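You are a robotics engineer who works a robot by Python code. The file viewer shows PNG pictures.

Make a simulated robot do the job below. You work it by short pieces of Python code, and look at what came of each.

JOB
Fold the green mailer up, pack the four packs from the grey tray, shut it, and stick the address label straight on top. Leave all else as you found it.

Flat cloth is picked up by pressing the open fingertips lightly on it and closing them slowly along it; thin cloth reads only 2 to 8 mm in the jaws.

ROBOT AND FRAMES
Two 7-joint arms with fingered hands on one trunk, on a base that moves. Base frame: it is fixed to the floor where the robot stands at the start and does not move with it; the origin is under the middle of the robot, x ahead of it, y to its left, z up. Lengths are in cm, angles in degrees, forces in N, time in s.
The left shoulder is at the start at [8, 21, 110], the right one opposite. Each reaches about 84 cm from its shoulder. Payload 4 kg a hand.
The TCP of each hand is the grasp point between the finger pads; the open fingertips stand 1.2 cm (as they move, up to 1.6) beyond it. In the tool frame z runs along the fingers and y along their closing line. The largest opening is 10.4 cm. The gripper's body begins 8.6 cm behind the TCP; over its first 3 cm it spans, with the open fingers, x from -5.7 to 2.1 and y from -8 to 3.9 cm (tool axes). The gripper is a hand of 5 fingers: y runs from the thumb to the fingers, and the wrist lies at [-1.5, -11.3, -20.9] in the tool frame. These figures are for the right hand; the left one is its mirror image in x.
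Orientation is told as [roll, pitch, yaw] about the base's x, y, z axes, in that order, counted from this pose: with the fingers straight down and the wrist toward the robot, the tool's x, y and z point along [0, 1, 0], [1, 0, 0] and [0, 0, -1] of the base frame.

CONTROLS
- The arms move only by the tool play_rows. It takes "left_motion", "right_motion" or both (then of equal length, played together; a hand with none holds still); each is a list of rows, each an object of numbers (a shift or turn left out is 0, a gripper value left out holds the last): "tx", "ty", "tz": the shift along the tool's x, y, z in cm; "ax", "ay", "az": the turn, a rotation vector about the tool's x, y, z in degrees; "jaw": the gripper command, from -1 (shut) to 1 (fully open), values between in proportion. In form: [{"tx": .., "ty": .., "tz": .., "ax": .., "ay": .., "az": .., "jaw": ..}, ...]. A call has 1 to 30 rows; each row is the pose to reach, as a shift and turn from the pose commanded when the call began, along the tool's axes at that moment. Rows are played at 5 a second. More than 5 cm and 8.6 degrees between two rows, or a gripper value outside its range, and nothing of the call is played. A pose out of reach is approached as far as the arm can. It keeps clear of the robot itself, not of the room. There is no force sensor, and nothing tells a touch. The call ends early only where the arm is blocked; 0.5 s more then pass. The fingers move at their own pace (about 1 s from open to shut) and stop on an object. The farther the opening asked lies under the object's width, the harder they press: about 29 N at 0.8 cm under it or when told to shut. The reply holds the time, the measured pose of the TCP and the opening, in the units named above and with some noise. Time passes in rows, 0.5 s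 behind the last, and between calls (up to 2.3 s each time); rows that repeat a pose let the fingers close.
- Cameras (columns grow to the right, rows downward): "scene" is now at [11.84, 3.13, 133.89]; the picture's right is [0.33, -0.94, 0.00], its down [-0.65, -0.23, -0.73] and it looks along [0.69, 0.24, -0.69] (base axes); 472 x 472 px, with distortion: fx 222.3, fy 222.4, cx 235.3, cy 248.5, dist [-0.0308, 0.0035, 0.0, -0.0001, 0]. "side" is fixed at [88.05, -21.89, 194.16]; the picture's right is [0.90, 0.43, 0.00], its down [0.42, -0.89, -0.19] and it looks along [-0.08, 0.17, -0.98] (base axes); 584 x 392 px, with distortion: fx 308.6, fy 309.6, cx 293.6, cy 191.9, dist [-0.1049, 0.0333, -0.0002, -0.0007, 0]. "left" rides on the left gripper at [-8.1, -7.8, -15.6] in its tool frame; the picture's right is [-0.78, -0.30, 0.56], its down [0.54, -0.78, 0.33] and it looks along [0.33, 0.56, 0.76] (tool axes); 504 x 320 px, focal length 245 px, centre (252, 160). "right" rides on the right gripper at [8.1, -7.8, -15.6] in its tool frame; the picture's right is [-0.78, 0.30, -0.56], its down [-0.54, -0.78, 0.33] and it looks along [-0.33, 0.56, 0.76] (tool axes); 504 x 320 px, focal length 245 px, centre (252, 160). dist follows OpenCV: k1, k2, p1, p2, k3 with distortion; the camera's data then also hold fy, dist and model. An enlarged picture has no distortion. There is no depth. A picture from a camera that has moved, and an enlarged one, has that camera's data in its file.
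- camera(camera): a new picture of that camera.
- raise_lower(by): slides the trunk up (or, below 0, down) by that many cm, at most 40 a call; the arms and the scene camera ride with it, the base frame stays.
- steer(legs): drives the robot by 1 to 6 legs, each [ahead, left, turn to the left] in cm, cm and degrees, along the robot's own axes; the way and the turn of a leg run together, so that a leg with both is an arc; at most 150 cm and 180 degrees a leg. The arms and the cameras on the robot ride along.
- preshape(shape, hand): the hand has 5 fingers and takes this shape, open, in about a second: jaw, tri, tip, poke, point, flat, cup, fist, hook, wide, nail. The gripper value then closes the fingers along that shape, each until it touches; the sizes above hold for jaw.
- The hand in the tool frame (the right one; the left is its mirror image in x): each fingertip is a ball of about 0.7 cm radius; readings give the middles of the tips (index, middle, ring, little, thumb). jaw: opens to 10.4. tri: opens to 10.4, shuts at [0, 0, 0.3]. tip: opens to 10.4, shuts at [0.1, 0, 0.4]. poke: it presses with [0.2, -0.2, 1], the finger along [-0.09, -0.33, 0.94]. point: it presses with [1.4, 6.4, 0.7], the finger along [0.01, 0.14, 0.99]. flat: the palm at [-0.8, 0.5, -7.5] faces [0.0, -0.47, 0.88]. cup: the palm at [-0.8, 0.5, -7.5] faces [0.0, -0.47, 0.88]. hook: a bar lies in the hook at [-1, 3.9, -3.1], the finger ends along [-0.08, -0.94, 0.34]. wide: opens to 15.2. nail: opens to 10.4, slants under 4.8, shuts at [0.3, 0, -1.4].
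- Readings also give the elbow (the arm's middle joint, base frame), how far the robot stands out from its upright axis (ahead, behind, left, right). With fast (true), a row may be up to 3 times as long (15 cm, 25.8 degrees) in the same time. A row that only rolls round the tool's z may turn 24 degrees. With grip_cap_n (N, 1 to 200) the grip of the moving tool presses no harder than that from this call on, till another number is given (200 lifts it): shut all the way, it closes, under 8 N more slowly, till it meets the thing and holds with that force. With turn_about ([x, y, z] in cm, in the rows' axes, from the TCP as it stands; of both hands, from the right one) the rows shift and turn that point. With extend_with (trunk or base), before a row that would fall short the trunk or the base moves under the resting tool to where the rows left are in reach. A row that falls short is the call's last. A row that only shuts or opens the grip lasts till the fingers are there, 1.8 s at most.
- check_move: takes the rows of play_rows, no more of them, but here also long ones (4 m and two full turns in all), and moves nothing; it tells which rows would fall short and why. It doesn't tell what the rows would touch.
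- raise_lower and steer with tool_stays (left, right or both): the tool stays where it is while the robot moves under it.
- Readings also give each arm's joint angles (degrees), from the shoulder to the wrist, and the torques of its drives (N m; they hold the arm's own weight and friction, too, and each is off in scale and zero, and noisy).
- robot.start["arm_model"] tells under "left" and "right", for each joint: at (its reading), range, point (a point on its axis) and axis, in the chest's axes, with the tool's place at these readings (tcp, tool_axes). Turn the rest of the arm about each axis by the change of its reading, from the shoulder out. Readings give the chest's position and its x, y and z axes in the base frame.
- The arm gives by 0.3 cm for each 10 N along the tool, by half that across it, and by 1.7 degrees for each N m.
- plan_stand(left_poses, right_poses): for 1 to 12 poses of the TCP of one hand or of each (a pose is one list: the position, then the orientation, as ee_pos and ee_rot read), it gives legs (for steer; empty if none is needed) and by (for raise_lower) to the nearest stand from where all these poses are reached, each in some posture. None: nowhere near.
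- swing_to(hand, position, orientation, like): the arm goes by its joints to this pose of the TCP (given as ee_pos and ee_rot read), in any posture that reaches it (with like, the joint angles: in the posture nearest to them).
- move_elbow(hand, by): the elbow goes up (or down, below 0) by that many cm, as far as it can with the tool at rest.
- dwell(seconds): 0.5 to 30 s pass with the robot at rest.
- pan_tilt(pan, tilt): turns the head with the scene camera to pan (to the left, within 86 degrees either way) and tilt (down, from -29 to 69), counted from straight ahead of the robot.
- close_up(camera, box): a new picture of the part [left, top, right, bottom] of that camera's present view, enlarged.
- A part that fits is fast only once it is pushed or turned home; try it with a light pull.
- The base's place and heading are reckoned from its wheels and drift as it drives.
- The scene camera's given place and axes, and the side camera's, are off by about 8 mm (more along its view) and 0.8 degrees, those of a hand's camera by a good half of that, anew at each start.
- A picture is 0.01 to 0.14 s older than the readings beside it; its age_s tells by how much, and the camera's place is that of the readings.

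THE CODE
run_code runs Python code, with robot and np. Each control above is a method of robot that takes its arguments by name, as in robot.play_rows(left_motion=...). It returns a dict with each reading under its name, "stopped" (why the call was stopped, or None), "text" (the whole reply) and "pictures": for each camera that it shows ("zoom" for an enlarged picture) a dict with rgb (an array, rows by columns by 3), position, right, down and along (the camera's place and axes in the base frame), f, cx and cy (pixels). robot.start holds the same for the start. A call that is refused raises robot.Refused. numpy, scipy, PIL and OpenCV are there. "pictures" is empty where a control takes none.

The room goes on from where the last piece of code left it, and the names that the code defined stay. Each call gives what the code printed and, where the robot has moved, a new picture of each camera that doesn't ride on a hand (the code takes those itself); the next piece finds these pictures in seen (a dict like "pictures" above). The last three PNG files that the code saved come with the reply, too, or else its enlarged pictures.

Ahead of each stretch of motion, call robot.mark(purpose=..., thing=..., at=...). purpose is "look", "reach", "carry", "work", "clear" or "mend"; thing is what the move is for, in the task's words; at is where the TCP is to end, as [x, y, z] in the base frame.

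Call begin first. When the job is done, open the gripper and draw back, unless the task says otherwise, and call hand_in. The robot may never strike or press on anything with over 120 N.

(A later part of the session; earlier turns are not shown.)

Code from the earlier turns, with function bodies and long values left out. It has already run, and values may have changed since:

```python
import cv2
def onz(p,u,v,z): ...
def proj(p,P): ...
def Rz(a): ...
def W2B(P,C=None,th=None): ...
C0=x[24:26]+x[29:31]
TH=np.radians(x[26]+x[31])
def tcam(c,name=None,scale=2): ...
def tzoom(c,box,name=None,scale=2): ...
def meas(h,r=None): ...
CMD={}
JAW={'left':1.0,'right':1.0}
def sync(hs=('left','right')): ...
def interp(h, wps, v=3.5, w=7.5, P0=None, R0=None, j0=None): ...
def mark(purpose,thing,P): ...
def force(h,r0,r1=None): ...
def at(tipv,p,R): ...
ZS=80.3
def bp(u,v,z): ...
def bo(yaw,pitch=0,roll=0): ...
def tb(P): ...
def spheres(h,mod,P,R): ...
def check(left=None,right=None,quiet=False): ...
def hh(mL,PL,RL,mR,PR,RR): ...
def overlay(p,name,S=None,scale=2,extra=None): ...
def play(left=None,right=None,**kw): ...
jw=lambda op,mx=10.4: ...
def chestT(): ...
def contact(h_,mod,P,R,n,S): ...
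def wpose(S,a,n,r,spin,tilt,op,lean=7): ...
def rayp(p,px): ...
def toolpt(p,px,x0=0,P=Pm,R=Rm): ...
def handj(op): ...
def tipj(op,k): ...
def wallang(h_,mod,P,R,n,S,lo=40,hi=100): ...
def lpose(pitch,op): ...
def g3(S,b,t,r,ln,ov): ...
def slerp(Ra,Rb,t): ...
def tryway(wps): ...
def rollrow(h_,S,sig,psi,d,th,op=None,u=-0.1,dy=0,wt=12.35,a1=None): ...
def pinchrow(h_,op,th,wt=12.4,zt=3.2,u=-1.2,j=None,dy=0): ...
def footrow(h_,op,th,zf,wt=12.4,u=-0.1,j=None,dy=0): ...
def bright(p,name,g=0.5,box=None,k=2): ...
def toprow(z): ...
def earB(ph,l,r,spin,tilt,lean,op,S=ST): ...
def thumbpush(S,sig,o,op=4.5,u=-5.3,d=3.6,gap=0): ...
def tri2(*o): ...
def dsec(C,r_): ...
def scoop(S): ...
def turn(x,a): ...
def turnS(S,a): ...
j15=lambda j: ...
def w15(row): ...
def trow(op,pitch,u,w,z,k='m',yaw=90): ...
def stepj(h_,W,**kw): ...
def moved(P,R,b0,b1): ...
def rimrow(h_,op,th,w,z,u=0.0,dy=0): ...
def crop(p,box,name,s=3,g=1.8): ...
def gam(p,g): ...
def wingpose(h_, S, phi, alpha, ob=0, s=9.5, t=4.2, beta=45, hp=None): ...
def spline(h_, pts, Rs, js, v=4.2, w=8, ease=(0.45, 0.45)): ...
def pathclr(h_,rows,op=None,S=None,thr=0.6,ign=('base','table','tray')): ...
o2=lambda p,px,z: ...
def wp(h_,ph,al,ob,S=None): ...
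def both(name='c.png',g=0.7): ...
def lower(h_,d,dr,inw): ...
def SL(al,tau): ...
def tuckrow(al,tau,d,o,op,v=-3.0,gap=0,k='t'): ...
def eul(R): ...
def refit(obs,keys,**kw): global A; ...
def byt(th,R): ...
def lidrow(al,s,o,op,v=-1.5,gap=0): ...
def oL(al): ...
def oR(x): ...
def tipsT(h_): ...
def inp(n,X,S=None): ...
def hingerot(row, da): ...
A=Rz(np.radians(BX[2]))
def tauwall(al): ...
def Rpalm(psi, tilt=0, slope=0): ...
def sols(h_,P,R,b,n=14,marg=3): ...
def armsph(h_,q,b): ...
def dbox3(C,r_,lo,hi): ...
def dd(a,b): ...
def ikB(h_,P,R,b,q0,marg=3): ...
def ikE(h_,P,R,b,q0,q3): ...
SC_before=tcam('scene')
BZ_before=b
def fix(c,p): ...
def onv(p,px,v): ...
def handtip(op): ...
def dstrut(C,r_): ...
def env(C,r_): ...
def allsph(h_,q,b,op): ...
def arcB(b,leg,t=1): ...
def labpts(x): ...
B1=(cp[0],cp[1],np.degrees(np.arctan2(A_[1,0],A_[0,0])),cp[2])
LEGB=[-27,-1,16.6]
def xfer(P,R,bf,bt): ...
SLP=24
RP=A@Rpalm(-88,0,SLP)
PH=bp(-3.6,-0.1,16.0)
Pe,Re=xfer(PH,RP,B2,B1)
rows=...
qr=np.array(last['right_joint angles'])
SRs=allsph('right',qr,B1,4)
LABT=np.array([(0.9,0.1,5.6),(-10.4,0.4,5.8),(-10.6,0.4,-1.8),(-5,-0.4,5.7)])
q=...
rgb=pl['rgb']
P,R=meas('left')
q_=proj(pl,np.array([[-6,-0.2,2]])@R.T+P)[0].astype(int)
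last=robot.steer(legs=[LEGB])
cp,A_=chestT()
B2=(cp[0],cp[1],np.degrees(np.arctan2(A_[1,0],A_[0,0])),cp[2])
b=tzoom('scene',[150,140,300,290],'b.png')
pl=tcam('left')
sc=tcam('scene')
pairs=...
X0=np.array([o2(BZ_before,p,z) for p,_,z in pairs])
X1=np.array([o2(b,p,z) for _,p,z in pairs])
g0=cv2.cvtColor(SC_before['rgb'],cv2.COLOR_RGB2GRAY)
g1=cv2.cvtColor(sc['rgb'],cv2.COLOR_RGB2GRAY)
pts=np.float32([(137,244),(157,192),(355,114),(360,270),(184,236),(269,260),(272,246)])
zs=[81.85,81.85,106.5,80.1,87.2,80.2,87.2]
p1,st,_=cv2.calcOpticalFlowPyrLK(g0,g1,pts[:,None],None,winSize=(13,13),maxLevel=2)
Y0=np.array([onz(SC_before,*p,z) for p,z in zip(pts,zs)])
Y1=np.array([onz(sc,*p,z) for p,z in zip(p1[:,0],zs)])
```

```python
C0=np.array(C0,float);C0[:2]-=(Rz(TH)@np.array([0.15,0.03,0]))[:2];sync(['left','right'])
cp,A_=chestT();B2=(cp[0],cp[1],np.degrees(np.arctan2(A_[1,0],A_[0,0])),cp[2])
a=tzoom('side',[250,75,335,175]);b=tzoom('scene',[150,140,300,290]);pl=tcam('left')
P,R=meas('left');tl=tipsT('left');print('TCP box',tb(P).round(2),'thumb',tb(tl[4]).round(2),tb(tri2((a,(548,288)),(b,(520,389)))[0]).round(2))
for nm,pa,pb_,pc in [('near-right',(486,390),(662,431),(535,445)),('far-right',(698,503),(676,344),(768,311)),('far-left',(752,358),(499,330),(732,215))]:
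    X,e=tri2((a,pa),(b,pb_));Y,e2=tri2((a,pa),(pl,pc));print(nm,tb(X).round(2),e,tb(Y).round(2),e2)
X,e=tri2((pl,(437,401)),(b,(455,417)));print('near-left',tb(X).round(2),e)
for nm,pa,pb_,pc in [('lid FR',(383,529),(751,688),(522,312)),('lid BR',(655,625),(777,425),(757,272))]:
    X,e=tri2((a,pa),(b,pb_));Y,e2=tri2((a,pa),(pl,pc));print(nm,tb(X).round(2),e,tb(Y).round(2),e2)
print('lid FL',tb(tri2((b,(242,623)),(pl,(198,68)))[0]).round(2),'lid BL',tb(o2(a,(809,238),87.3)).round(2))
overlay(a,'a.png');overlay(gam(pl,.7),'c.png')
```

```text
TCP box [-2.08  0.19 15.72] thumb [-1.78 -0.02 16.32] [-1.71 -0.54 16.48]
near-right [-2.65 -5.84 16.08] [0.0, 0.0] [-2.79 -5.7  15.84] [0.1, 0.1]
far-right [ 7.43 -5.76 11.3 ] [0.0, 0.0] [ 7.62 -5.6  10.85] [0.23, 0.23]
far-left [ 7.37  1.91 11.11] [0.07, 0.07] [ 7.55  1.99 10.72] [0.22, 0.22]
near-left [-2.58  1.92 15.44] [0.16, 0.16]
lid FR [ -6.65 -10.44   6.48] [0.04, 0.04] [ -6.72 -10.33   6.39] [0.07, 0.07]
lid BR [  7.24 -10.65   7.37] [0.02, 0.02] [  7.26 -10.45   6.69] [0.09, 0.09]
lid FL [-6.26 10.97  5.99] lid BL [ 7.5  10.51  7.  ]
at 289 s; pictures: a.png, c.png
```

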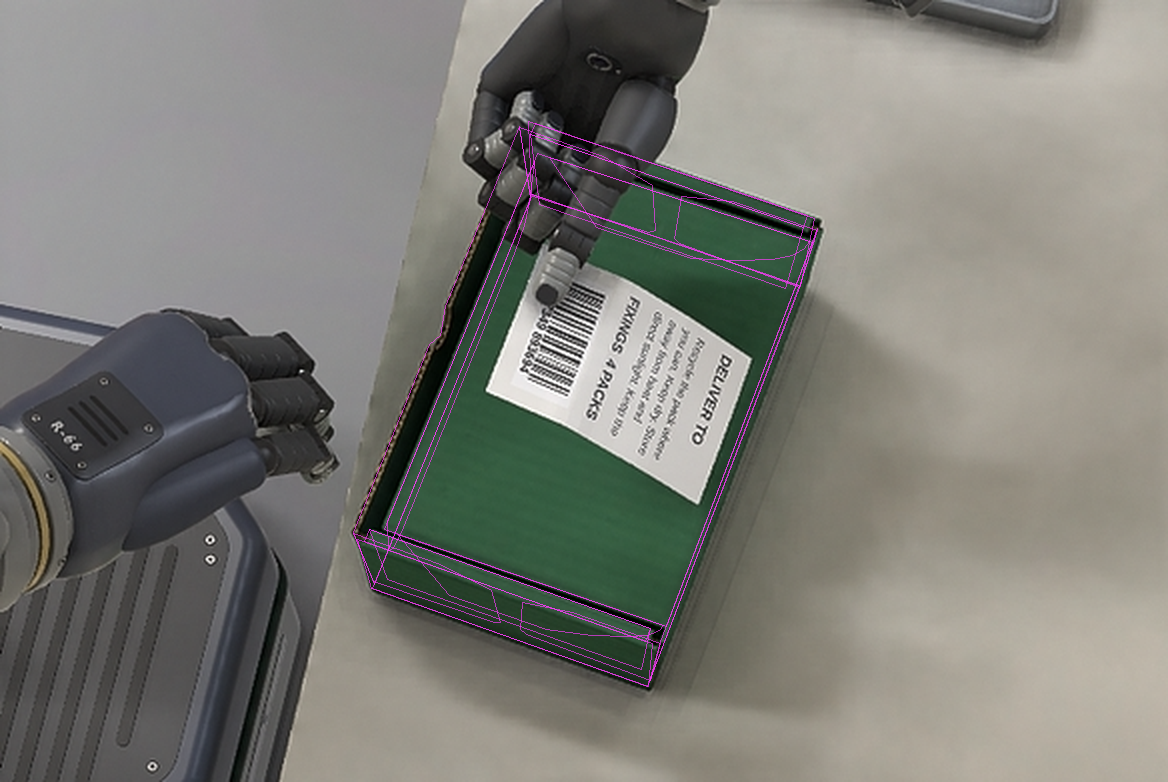

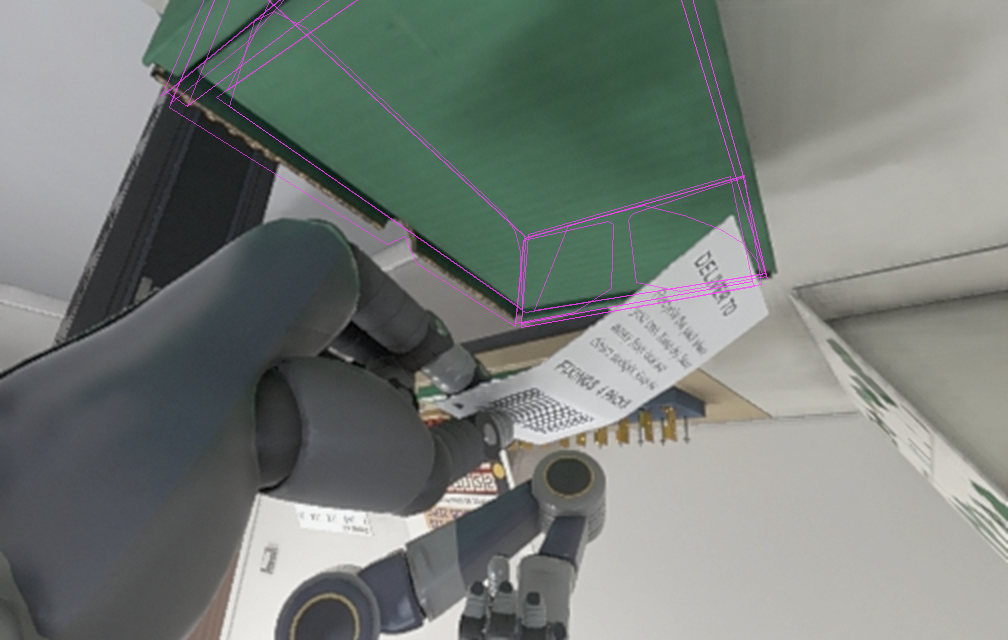

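```python
def lidz(u): return 7.05+(u-7.5)*0.034
PL0,RL0=CMD['left'][0].copy(),CMD['left'][1].copy()
Qy=Rz(np.radians(-0.8));cen=bp(7.4,-1.93,11.15)
PLa=cen+Qy@(PL0-cen)+A@np.array([-1.4,-0.07,-3.6]);RLa=Qy@RL0
Lr=interp('left',[(PLa,RLa,-1,4)])
OPR=3.3
RPr=bo(83,0,-4)
def pressrow(u,v,gap,R=None,op=None):
    R=RPr if R is None else R;op=OPR if op is None else op
    m_=(tipj(op,'i')+tipj(op,'t'))/2
    return at(m_,bp(u,v,lidz(u)+0.74+gap),R),R,jw(op,15.2)
tg=pressrow(5.3,-2.0,2.6)
Rr_=spline('right',[CMD['right'][0],bp(1.0,-13,17),bp(5.0,-6.5,12.6),tg[0]],[CMD['right'][1],slerp(CMD['right'][1],RPr,.6),RPr,RPr],[JAW['right'],tg[2],tg[2],tg[2]],v=3.8)
prof=np.array([(-2.65,16.0),(0.4,15.1),(3.5,13.4),(7.4,11.15)])
def labS(P,R):
    X=np.array([bp(np.interp(t,range(4),prof[:,0]),v,np.interp(t,range(4),prof[:,1])) for t in np.linspace(0,3,10) for v in np.linspace(-5.8,1.9,6)])
    return (X-PL0)@RL0@R.T+P,np.zeros(len(X))
ql=np.array(last['left_joint angles']);qr=np.array(last['right_joint angles'])
for i,r in enumerate(Rr_+[pressrow(5.1,-2,0)]):
    l=Lr[min(i,len(Lr)-1)]
    ql,e1=ikE('left',l[0],l[1],B2,ql,-72);qr,e2=ikE('right',r[0],r[1],B2,qr,qr[2]-2)
    SLs=allsph('left',ql,B2,0);SRs=allsph('right',qr,B2,OPR)
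    print(i,tb(r[0]).round(1),qr.round(),round(e2,2),'hands',dd(SLs,SRs),'label',dd(labS(l[0],l[1]),SRs),'box',env(*SLs)['box'],env(*SRs)['box'],'board',env(*SRs)['board'])
r=pressrow(5.1,-2,0);print([tb(r[0]+r[1]@tipj(OPR,k)).round(2) for k in 'imt'])
print(check(left=Lr,right=Rr_))
```

```text
0 [ -9.3 -14.7  22.8] [ 47.  64. -38. 119.  85. -98.  -1.] 0.0 hands 14.3 label 10.7 box 3.8 14.9 board 26.1
1 [ -6.  -14.2  21.2] [ 43.  63. -40. 111.  81. -97.  -9.] 0.0 hands 12.3 label 8.7 box 2.9 13.1 board 23.5
2 [ -2.9 -13.7  19.5] [ 41.  63. -42. 104.  79. -96. -17.] 0.0 hands 11.1 label 7.6 box 2.0 11.4 board 21.4
3 [ -0.3 -13.2  17.9] [ 38.  63. -44.  97.  78. -94. -24.] 0.0 hands 10.7 label 7.3 box 1.1 9.7 board 19.9
4 [  2.  -12.5  16.2] [ 36.  64. -46.  90.  77. -92. -30.] 0.0 hands 10.1 label 6.1 box 1.1 7.9 board 18.4
5 [ 3.8 -9.9 14.4] [ 30.  66. -48.  84.  76. -90. -34.] 0.0 hands 8.4 label 4.1 box 1.1 5.9 board 17.9
6 [ 4.9 -6.7 12.7] [ 25.  67. -50.  77.  74. -87. -36.] 0.0 hands 6.9 label 2.8 box 1.1 4.3 board 17.4
7 [ 5.5 -3.7 11.3] [ 21.  67. -52.  74.  73. -84. -36.] 0.0 hands 5.8 label 1.8 box 1.1 2.8 board 17.5
8 [ 5.6 -2.  10.7] [ 19.  68. -54.  72.  74. -81. -35.] 0.0 hands 5.3 label 1.3 box 1.1 2.2 board 17.7
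9 [ 5.4 -2.   8.1] [ 20.  65. -56.  73.  72. -78. -36.] 0.0 hands 4.7 label -0.3 box 1.1 -0.4 board 17.1
[array([5.1 , 0.41, 7.64]), array([6.78, 0.21, 7.76]), array([ 5.1 , -4.41,  7.78])]
True
at 289 s; pictures: scene, side
```

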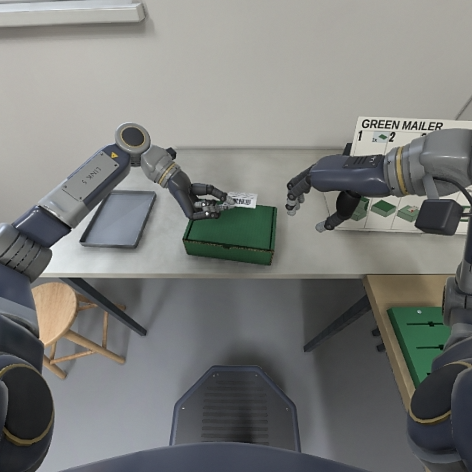

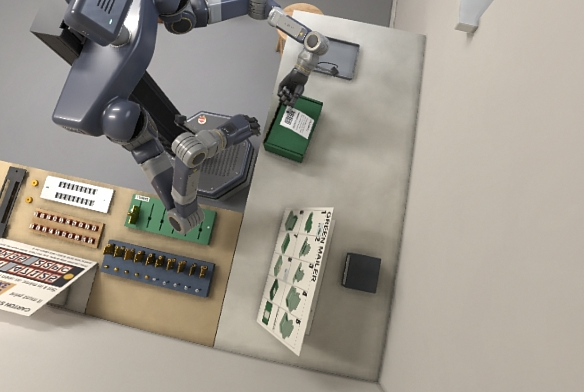

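```python
mark('carry','address label',PLa)
play(left=Lr,right=interp('right',[(Rr_[2][0]+A@np.array([0,-1.5,0]),Rr_[2][1],Rr_[2][2],4)],w=8.4,v=4.5))
a=tzoom('side',[262,95,322,155],'a.png');b=tzoom('scene',[190,175,285,270],'b.png')
pl=tcam('left');pr=tcam('right');both()
```

```text
left pos [-8.99  2.23 92.59] err [-0.18  0.05  0.17] rerr [-0.   0.  -0.2] w 0.01 
   q [ 35.7  68.7 -75.3  72.3 -59.6  87.5 -50.8] tq [ 0.5  12.33  5.37  2.68  1.03 -0.08  0.  ]
right pos [-10.7  -13.15  99.91] err [-0.17  0.02  0.07] rerr [-0.27 -0.   -0.21] w 3.66 
   q [ 44.   63.1 -42.3 104.3  81.5 -96.2 -18.1] tq [ 0.85  9.9   3.39  1.99  0.26  1.09 -0.06]
at 290 s; pictures: scene, side, a.png, b.png, c.png
```

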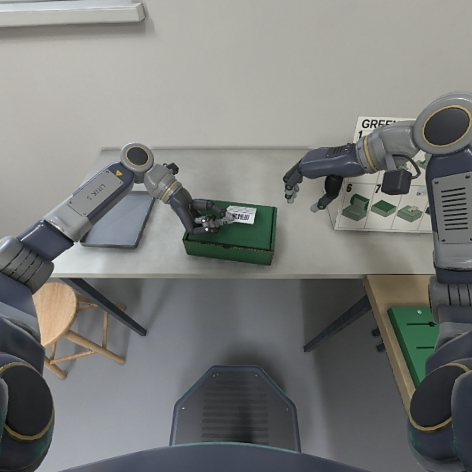

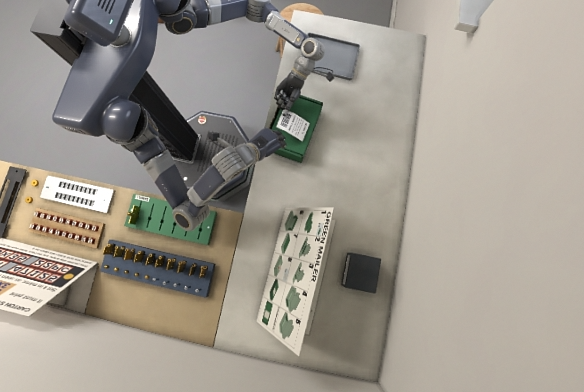

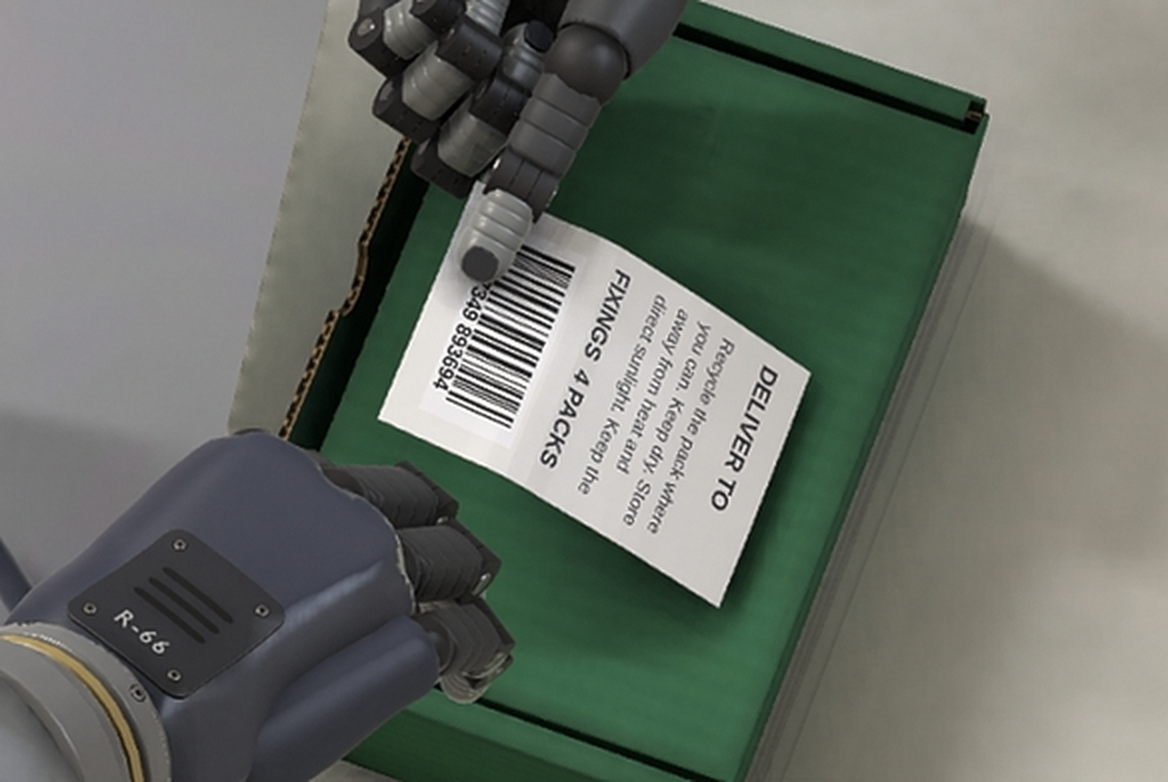

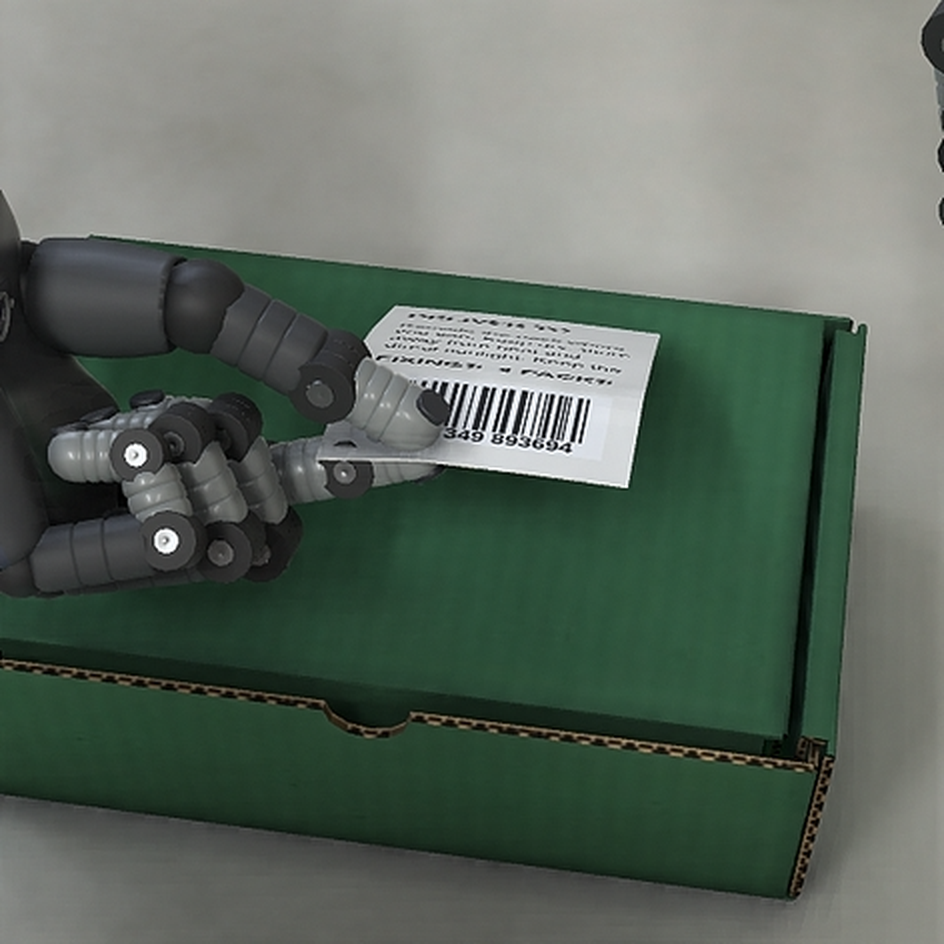

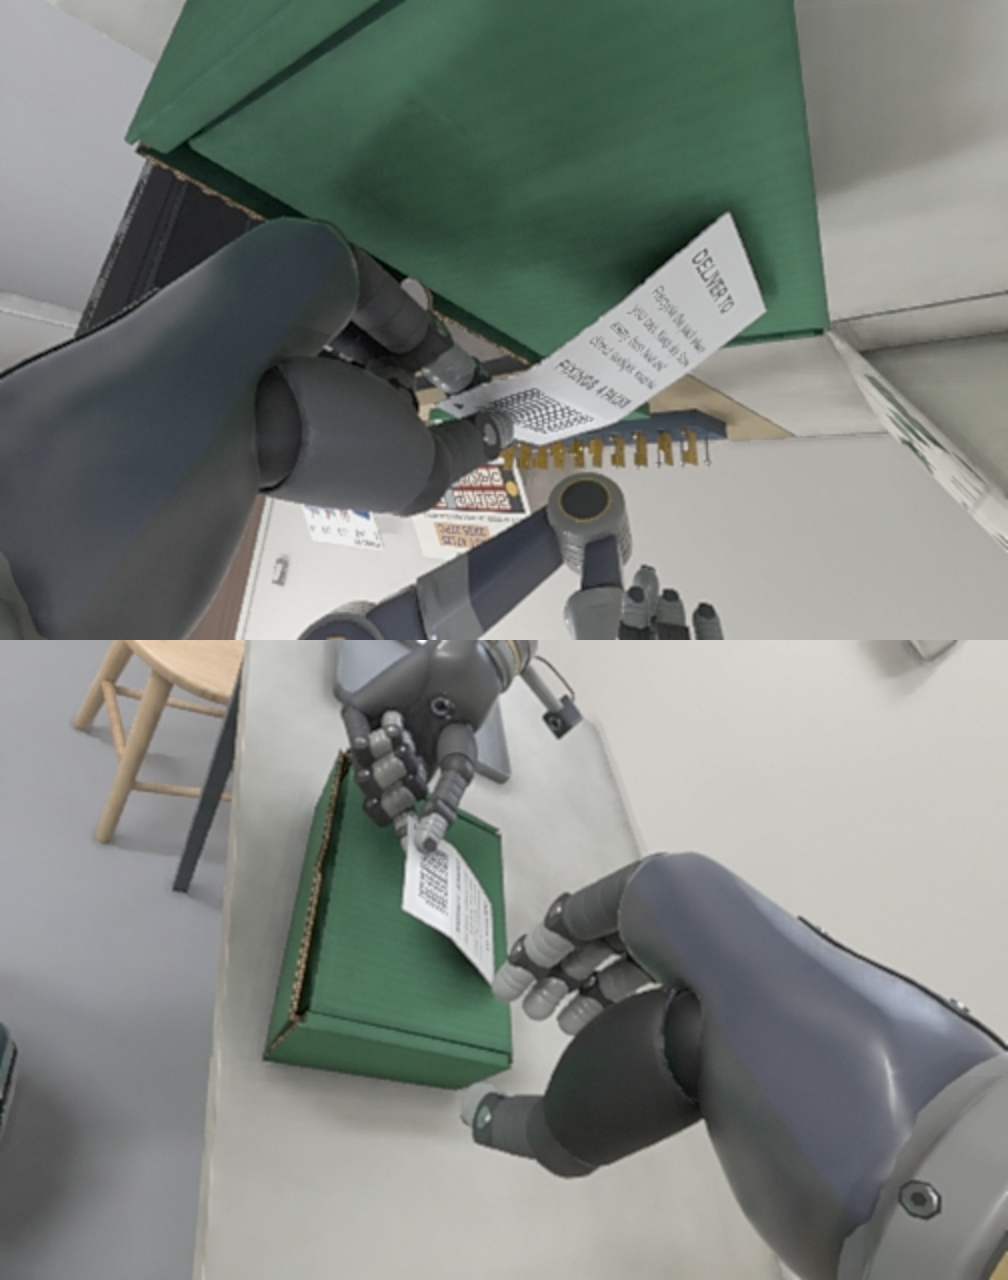

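```python
L={}
for nm,pa,pb_,pc in [('nr',(378,419),(627,488),(535,445)),('fr',(719,607),(659,335),(766,310)),('fl',(811,373),(397,306),(730,213))]:
    X,e=tri2((a,pa),(b,pb_));Y,e2=tri2((a,pa),(pl,pc));print(nm,tb(X).round(2),e,tb(Y).round(2),e2);L[nm]=tb(X)
print('back wall corners',tb(tri2((a,(987,117)),(b,(91,236)))[0]).round(2))
print('hinge line (side)',[tb(o2(a,p,ZS+7.0)).round(2) for p in [(987,117),(866,470),(752,770)]])
print('hinge line (scene)',[tb(o2(b,p,ZS+7.0)).round(2) for p in [(91,236),(470,275),(851,317)]])
print('lid left edge',[tb(o2(a,p,ZS+7.0)).round(2) for p in [(680,36),(975,133)]],'right edge',[tb(o2(a,p,ZS+6.9)).round(2) for p in [(480,698),(690,778)]])
print('lid right edge (scene)',[tb(o2(b,p,ZS+z)).round(2) for p,z in [((786,736),6.55),((823,325),7.0)]],'front edge',[tb(o2(b,p,ZS+6.55)).round(2) for p in [(0,640),(786,736)]])
print('angles: far edge',np.degrees(np.arctan2(-(L['fl']-L['fr'])[0],(L['fl']-L['fr'])[1])).round(2),'right edge',np.degrees(np.arctan2((L['fr']-L['nr'])[1],(L['fr']-L['nr'])[0])).round(2))
```

```text
nr [-4.26 -5.78 12.32] [0.01, 0.01] [-4.5  -5.66 12.37] [0.28, 0.28]
fr [ 5.81 -5.89  7.44] [0.0, 0.0] [ 5.87 -5.85  7.32] [0.07, 0.07]
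fl [5.86 1.62 7.44] [0.02, 0.02] [5.92 1.77 7.13] [0.08, 0.08]
back wall corners [ 7.95 11.16  6.89]
hinge line (side) [array([ 7.95, 11.1 ,  7.  ]), array([ 8.3, -0.4,  7. ]), array([ 8.29, -9.96,  7.  ])]
hinge line (scene) [array([ 7.83, 11.12,  7.  ]), array([ 7.86, -0.21,  7.  ]), array([  7.78, -11.26,   7.  ])]
lid left edge [array([-1.31, 10.39,  7.  ]), array([ 7.79, 10.5 ,  7.  ])] right edge [array([  0.34, -10.6 ,   6.9 ]), array([  6.73, -10.75,   6.9 ])]
lid right edge (scene) [array([ -6.78, -10.41,   6.55]), array([  7.34, -10.48,   7.  ])] front edge [array([-6.79,  9.95,  6.55]), array([ -6.78, -10.41,   6.55])]
angles: far edge -0.37 right edge -0.61
at 290 s; pictures: none, as the robot has not moved
```

```python
cen=bp(5.85,-2.1,7.4);Qy=Rz(np.radians(0.3))
PLb=cen+Qy@(CMD['left'][0]-cen)+A@np.array([0.25,0.08,-0.65]);RLb=Qy@CMD['left'][1]
RPr=bo(83,-1,-4)
t1=pressrow(5.35,-2.0,2.3);t2=pressrow(5.25,-2.0,0.6);t3=pressrow(5.2,-2.0,-0.3)
Rr_=spline('right',[CMD['right'][0],bp(2.5,-11.5,15.8),bp(5.0,-6.0,12.3),t1[0]],[CMD['right'][1],slerp(CMD['right'][1],RPr,.6),RPr,RPr],[JAW['right'],t1[2],t1[2],t1[2]],v=3.8,ease=(0.6,0.7))+[t2,t3]
Lr=interp('left',[(PLb,RLb,-1,4)])
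print(len(Rr_),[tb(t3[0]+t3[1]@tipj(OPR,k)).round(2) for k in 'imt'])
for r in Rr_: print(tb(r[0]).round(1),hh(handtip(0),PLb,RLb,handj(OPR),r[0],r[1]),dd(labS(PLb,RLb),spheres('right',handj(OPR),r[0],r[1])))
if check(left=Lr,right=Rr_):
    R0=last
    mark('work','address label (press its far end on the lid)',t3[0])
    play(left=Lr,right=Rr_)
    print(force('left',R0).round(1),force('right',R0).round(1),last['left_fingertips'])
    print(np.array([tb(x) for x in tipsT('right')]).round(2))
    a=tzoom('side',[262,95,322,155],'a.png');b=tzoom('scene',[190,175,285,270],'b.png')
    pl=tcam('left');pr=tcam('right');both()
```

```text
8 [array([5.2 , 0.41, 7.3 ]), array([6.88, 0.21, 7.42]), array([ 5.2 , -4.41,  7.52])]
[ -1.  -14.3  18.4] 11.98 8.6
[  1.5 -12.5  16.7] 10.27 6.7
[  3.3 -10.3  14.9] 8.7 4.9
[ 4.6 -7.4 13.1] 7.06 3.4
[ 5.3 -4.4 11.5] 5.81 2.3
[ 5.6 -2.  10.4] 5.19 1.5
[ 5.5 -2.   8.7] 4.94 -0.1
[ 5.5 -2.   7.8] 4.62 -0.5
left pos [-8.64  2.1  91.79] err [-0.07 -0.08  0.02] rerr [ 0.12 -0.02 -0.03] w 0.01 
   q [ 35.5  68.  -75.8  71.5 -60.2  86.9 -51.4] tq [-0.66 12.15  6.05  3.33  1.77  0.3  -0.22]
right pos [-0.47 -1.04 88.77] err [-0.17  0.3   0.7 ] rerr [ 0.62 -0.38 -0.14] w 3.49 
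   q [ 19.   65.1 -54.8  72.9  71.2 -79.6 -35.7] tq [ 0.86  9.2   1.82  1.83 -0.25 -0.16 -0.22]
[ 1.4  1.8 -1.9] [2.9 1.8 2. ] [[-0.2, 0.18, 0.36], [0.82, -0.16, -5.93], [2.49, -0.39, -6.57], [3.71, -0.45, -7.1], [-0.31, -0.71, 0.3]]
[[ 5.    0.66  8.02]
 [ 6.69  0.51  8.12]
 [ 8.25  0.39  8.67]
 [ 9.74  0.46  9.99]
 [ 4.96 -4.2   8.16]]
at 292 s; pictures: scene, side, a.png, b.png, c.png
```

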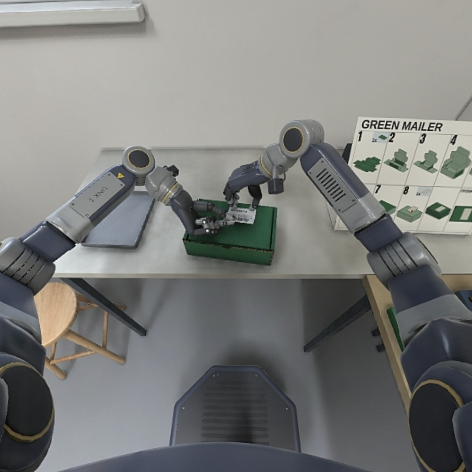

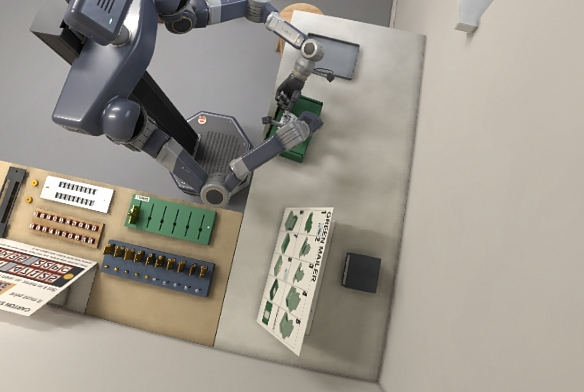

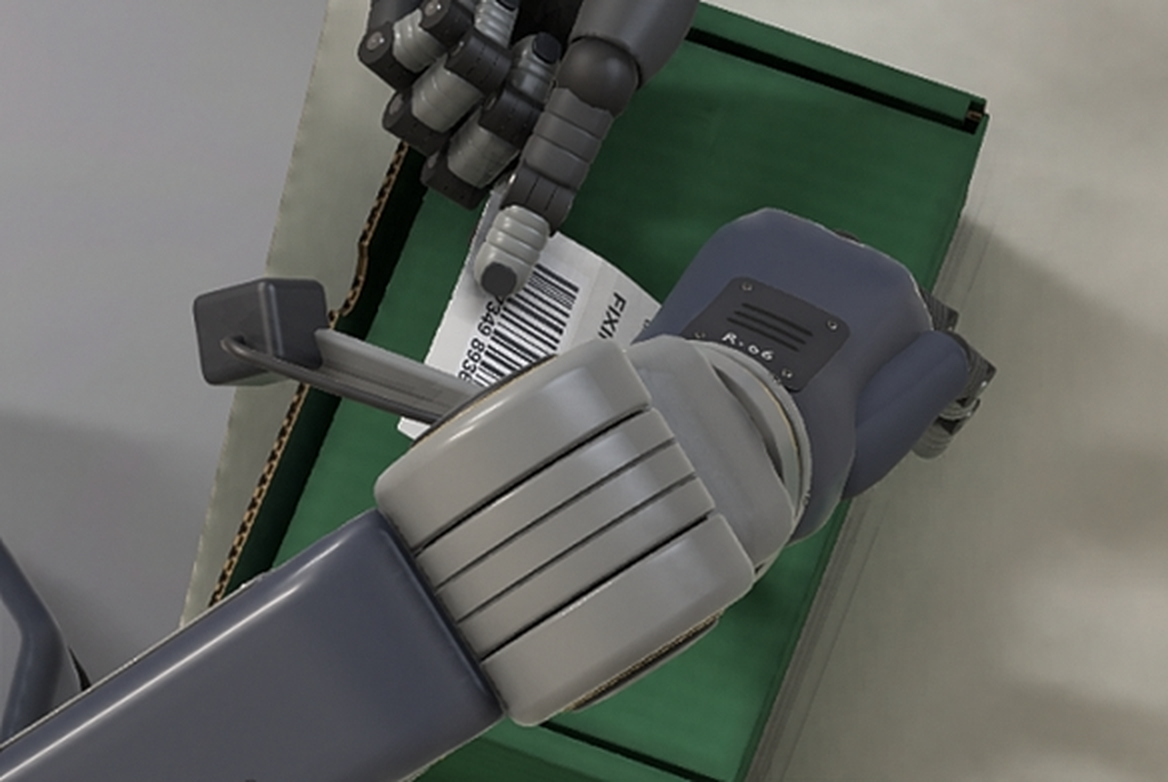

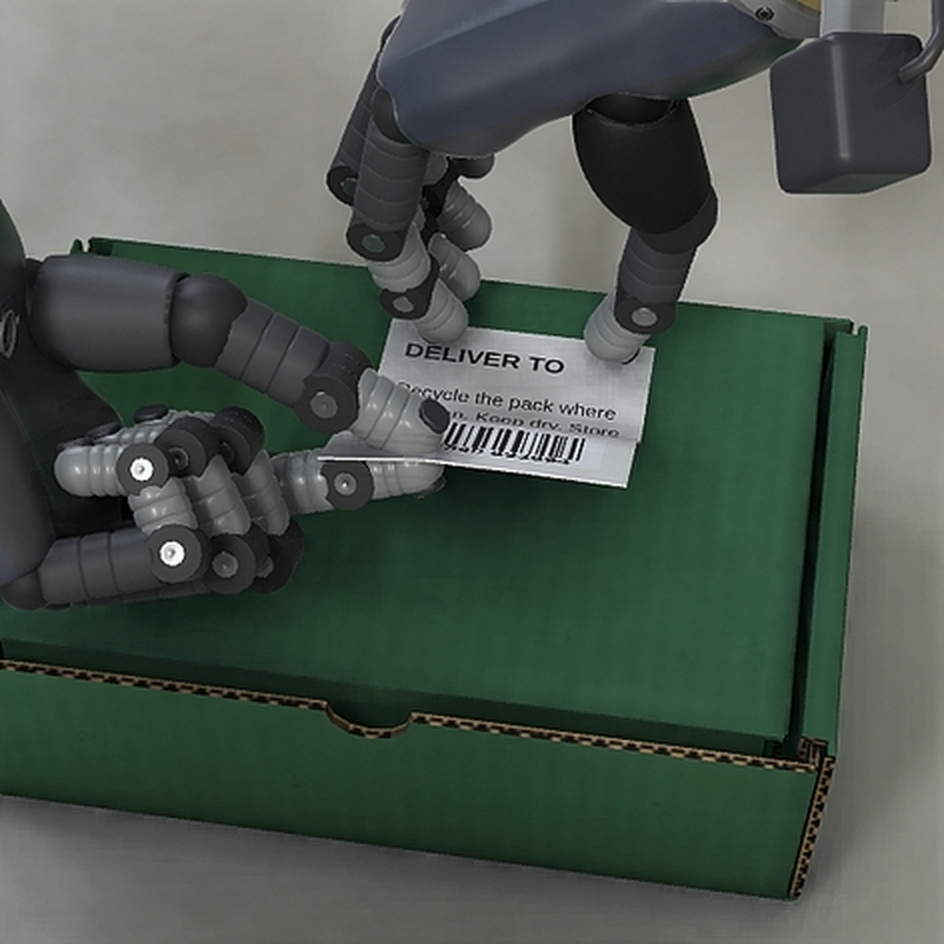

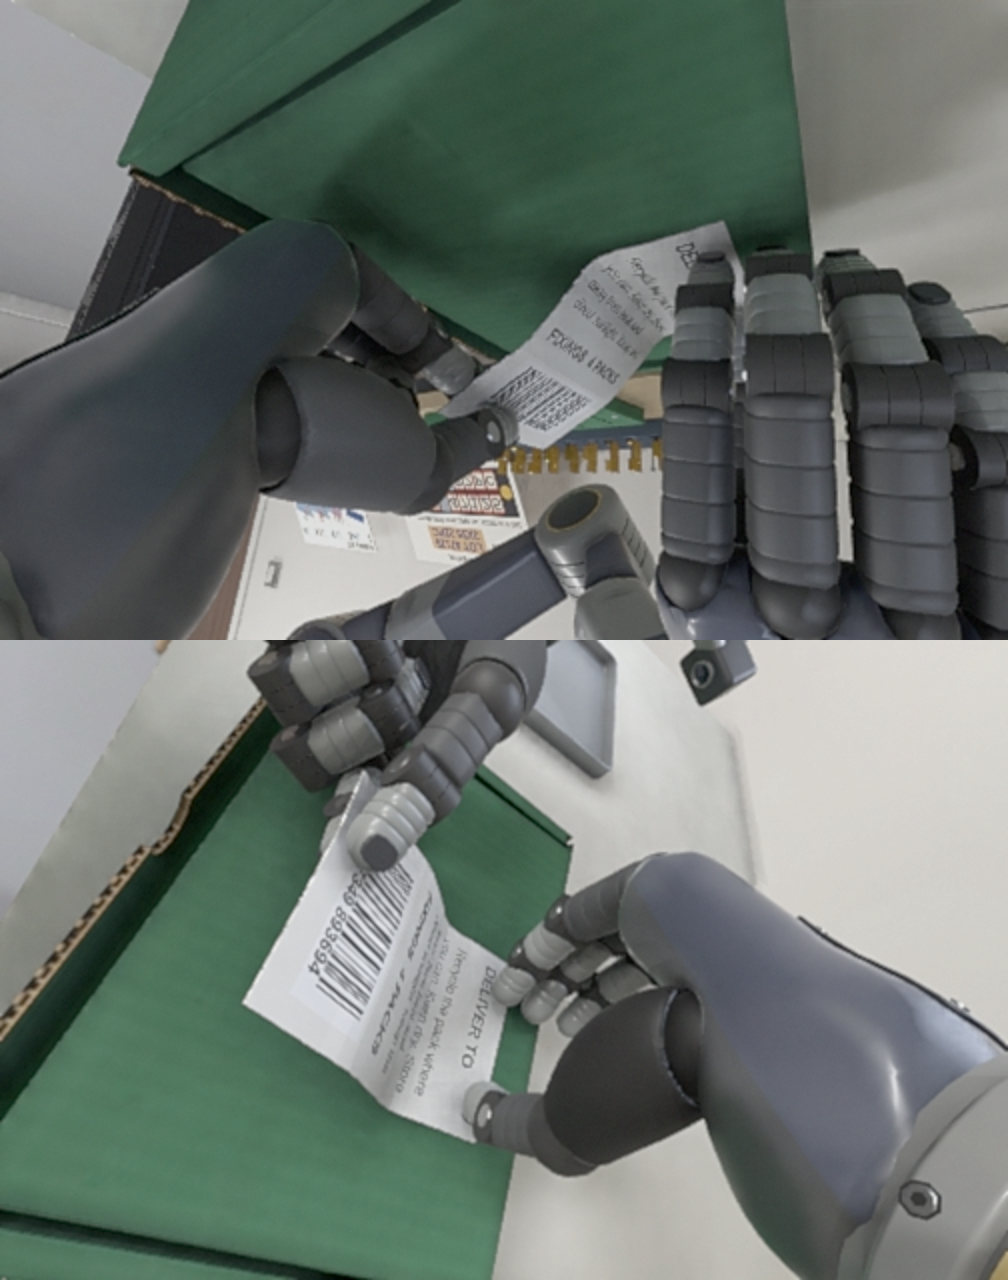

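```python
print('fl',tb(o2(b,(393,320),ZS+7.0)).round(2),tb(tri2((b,(393,320)),(pl,(723,222)))[0]).round(2))
print('fr',tb(o2(b,(655,348),ZS+7.0)).round(2),tb(tri2((b,(655,348)),(pr,(472,503)))[0]).round(2))
print('kink right',tb(tri2((b,(642,441)),(pr,(388,470)))[0]).round(2),'kink left',tb(tri2((pl,(596,256)),(pr,(447,281)))[0]).round(2))
print('nr',tb(tri2((b,(626,487)),(pr,(243,363)))[0]).round(2),tb(tri2((b,(626,487)),(a,(397,429)))[0]).round(2),'nl',tb(tri2((b,(318,458)),(pr,(362,130)))[0]).round(2))
z=tzoom('right',[110,110,290,280],'a.png');z2=tzoom('left',[260,90,400,230],'b.png')
last=last; print(last['right_joint torques'])
```

```text
fl [5.79 1.77 7.  ] [6.05 1.9  6.56]
fr [ 5.8  -5.78  7.  ] [ 5.88 -5.64  7.05]
kink right [ 2.19 -5.61  7.15] kink left [2.25 2.66 6.99]
nr [-3.78 -5.51 12.  ] [-3.77 -5.69 11.84] nl [-3.94  1.94 12.07]
[0.86, 9.2, 1.82, 1.83, -0.25, -0.16, -0.22]
at 292 s; pictures: a.png, b.png
```

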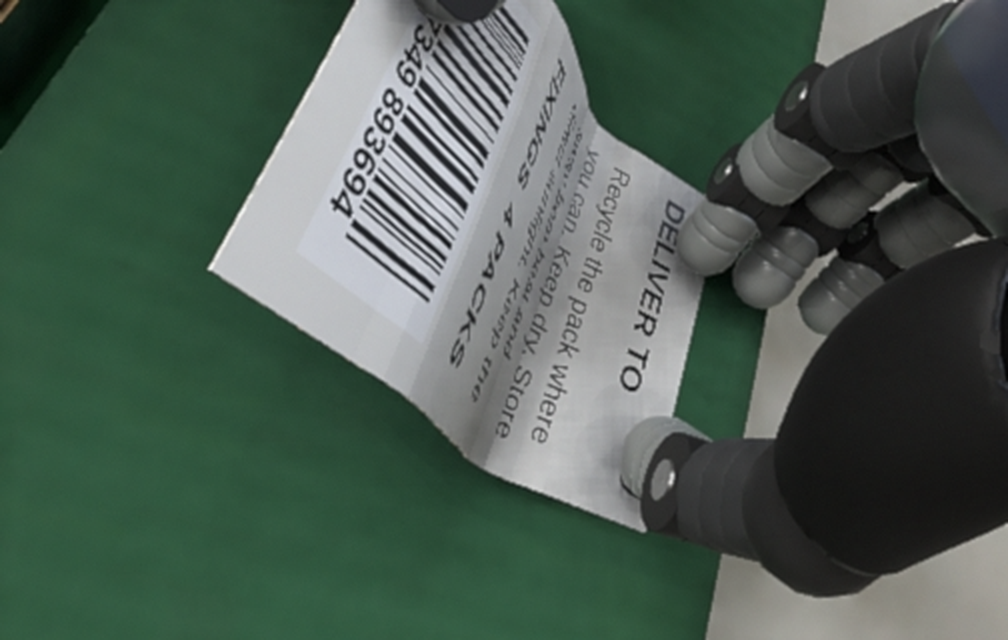

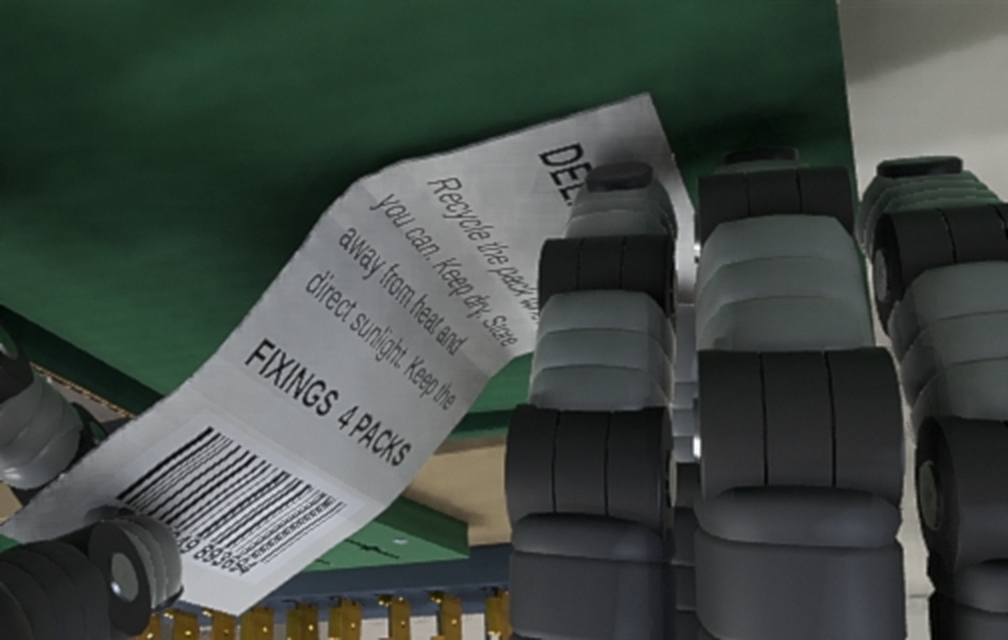

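```python
P,R=CMD['left']
PK=np.array([-19,17,99.]);RK=Rpalm(-80,8,20)
Lr=[(P,R,jw(1.4))]+spline('left',[P,P+A@np.array([-3.6,0.8,0.5]),P+A@np.array([-7,6,3]),PK],[R,R,slerp(R,RK,.3),RK],[jw(1.4),jw(1.8),jw(3),jw(6)],v=3.0)
q=np.array(last['left_joint angles']);SRs=allsph('right',np.array(last['right_joint angles']),B2,OPR)
for r_ in Lr:
    q,e=ikE('left',r_[0],r_[1],B2,q,-74);S_=allsph('left',q,B2,(r_[2]+1)*5.2);print(tb(r_[0]).round(1),q.round(),round(e,2),env(*S_)['box'],env(*S_)['table'],dd(S_,SRs))
if check(left=Lr):
    mark('clear','address label',PK)
    play(left=Lr)
    print(np.array([tb(x) for x in tipsT('right')]).round(2),meas('right')[0]-CMD['right'][0])
    a=tzoom('side',[262,95,322,155],'a.png');b=tzoom('scene',[190,175,285,270],'b.png')
    pr=tcam('right');bright(pr,'c.png',0.8)
```

```text
[-3.2  0.3 11.5] [ 35.  67. -74.  71. -62.  88. -51.] 0.0 0.1 7.6 4.5
[-4.7  0.4 11.6] [ 37.  65. -74.  75. -63.  88. -50.] 0.0 0.1 7.6 5.8
[-7.2  1.3 12.1] [ 43.  63. -74.  82. -64.  89. -47.] 0.0 0.6 8.1 8.2
[-8.7  3.5 13.1] [ 48.  64. -74.  87. -64.  90. -44.] 0.0 2.2 9.1 10.1
[-10.1   6.1  14.4] [ 54.  66. -74.  91. -63.  92. -42.] 0.0 4.1 10.3 12.0
[-11.7   8.3  15.6] [ 60.  68. -74.  96. -62.  92. -40.] 0.0 6.3 11.4 14.3
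[-13.3  10.4  16.8] [ 66.  71. -74. 100. -60.  92. -38.] 0.0 8.5 12.6 16.7
[-14.9  12.5  18.1] [ 72.  75. -74. 104. -57.  92. -36.] 0.0 10.5 14.1 19.3
[-15.7  13.4  18.7] [ 75.  77. -74. 106. -56.  91. -36.] 0.0 11.5 14.8 20.6
left pos [-19.18  17.01  99.17] err [-0.18  0.01  0.17] rerr [ 0.1  -0.19  0.06] w 5.9 
   q [ 73.7  74.7 -71.1 106.3 -58.   93.7 -34. ] tq [-0.25  8.82  4.57  0.55  0.7  -0.47 -0.09]
[[ 4.99  0.66  7.97]
 [ 6.71  0.48  8.08]
 [ 8.27  0.36  8.63]
 [ 9.76  0.43  9.95]
 [ 4.97 -4.24  8.12]] [-0.16  0.27  0.66]
at 297 s; pictures: scene, side, a.png, b.png, c.png
```

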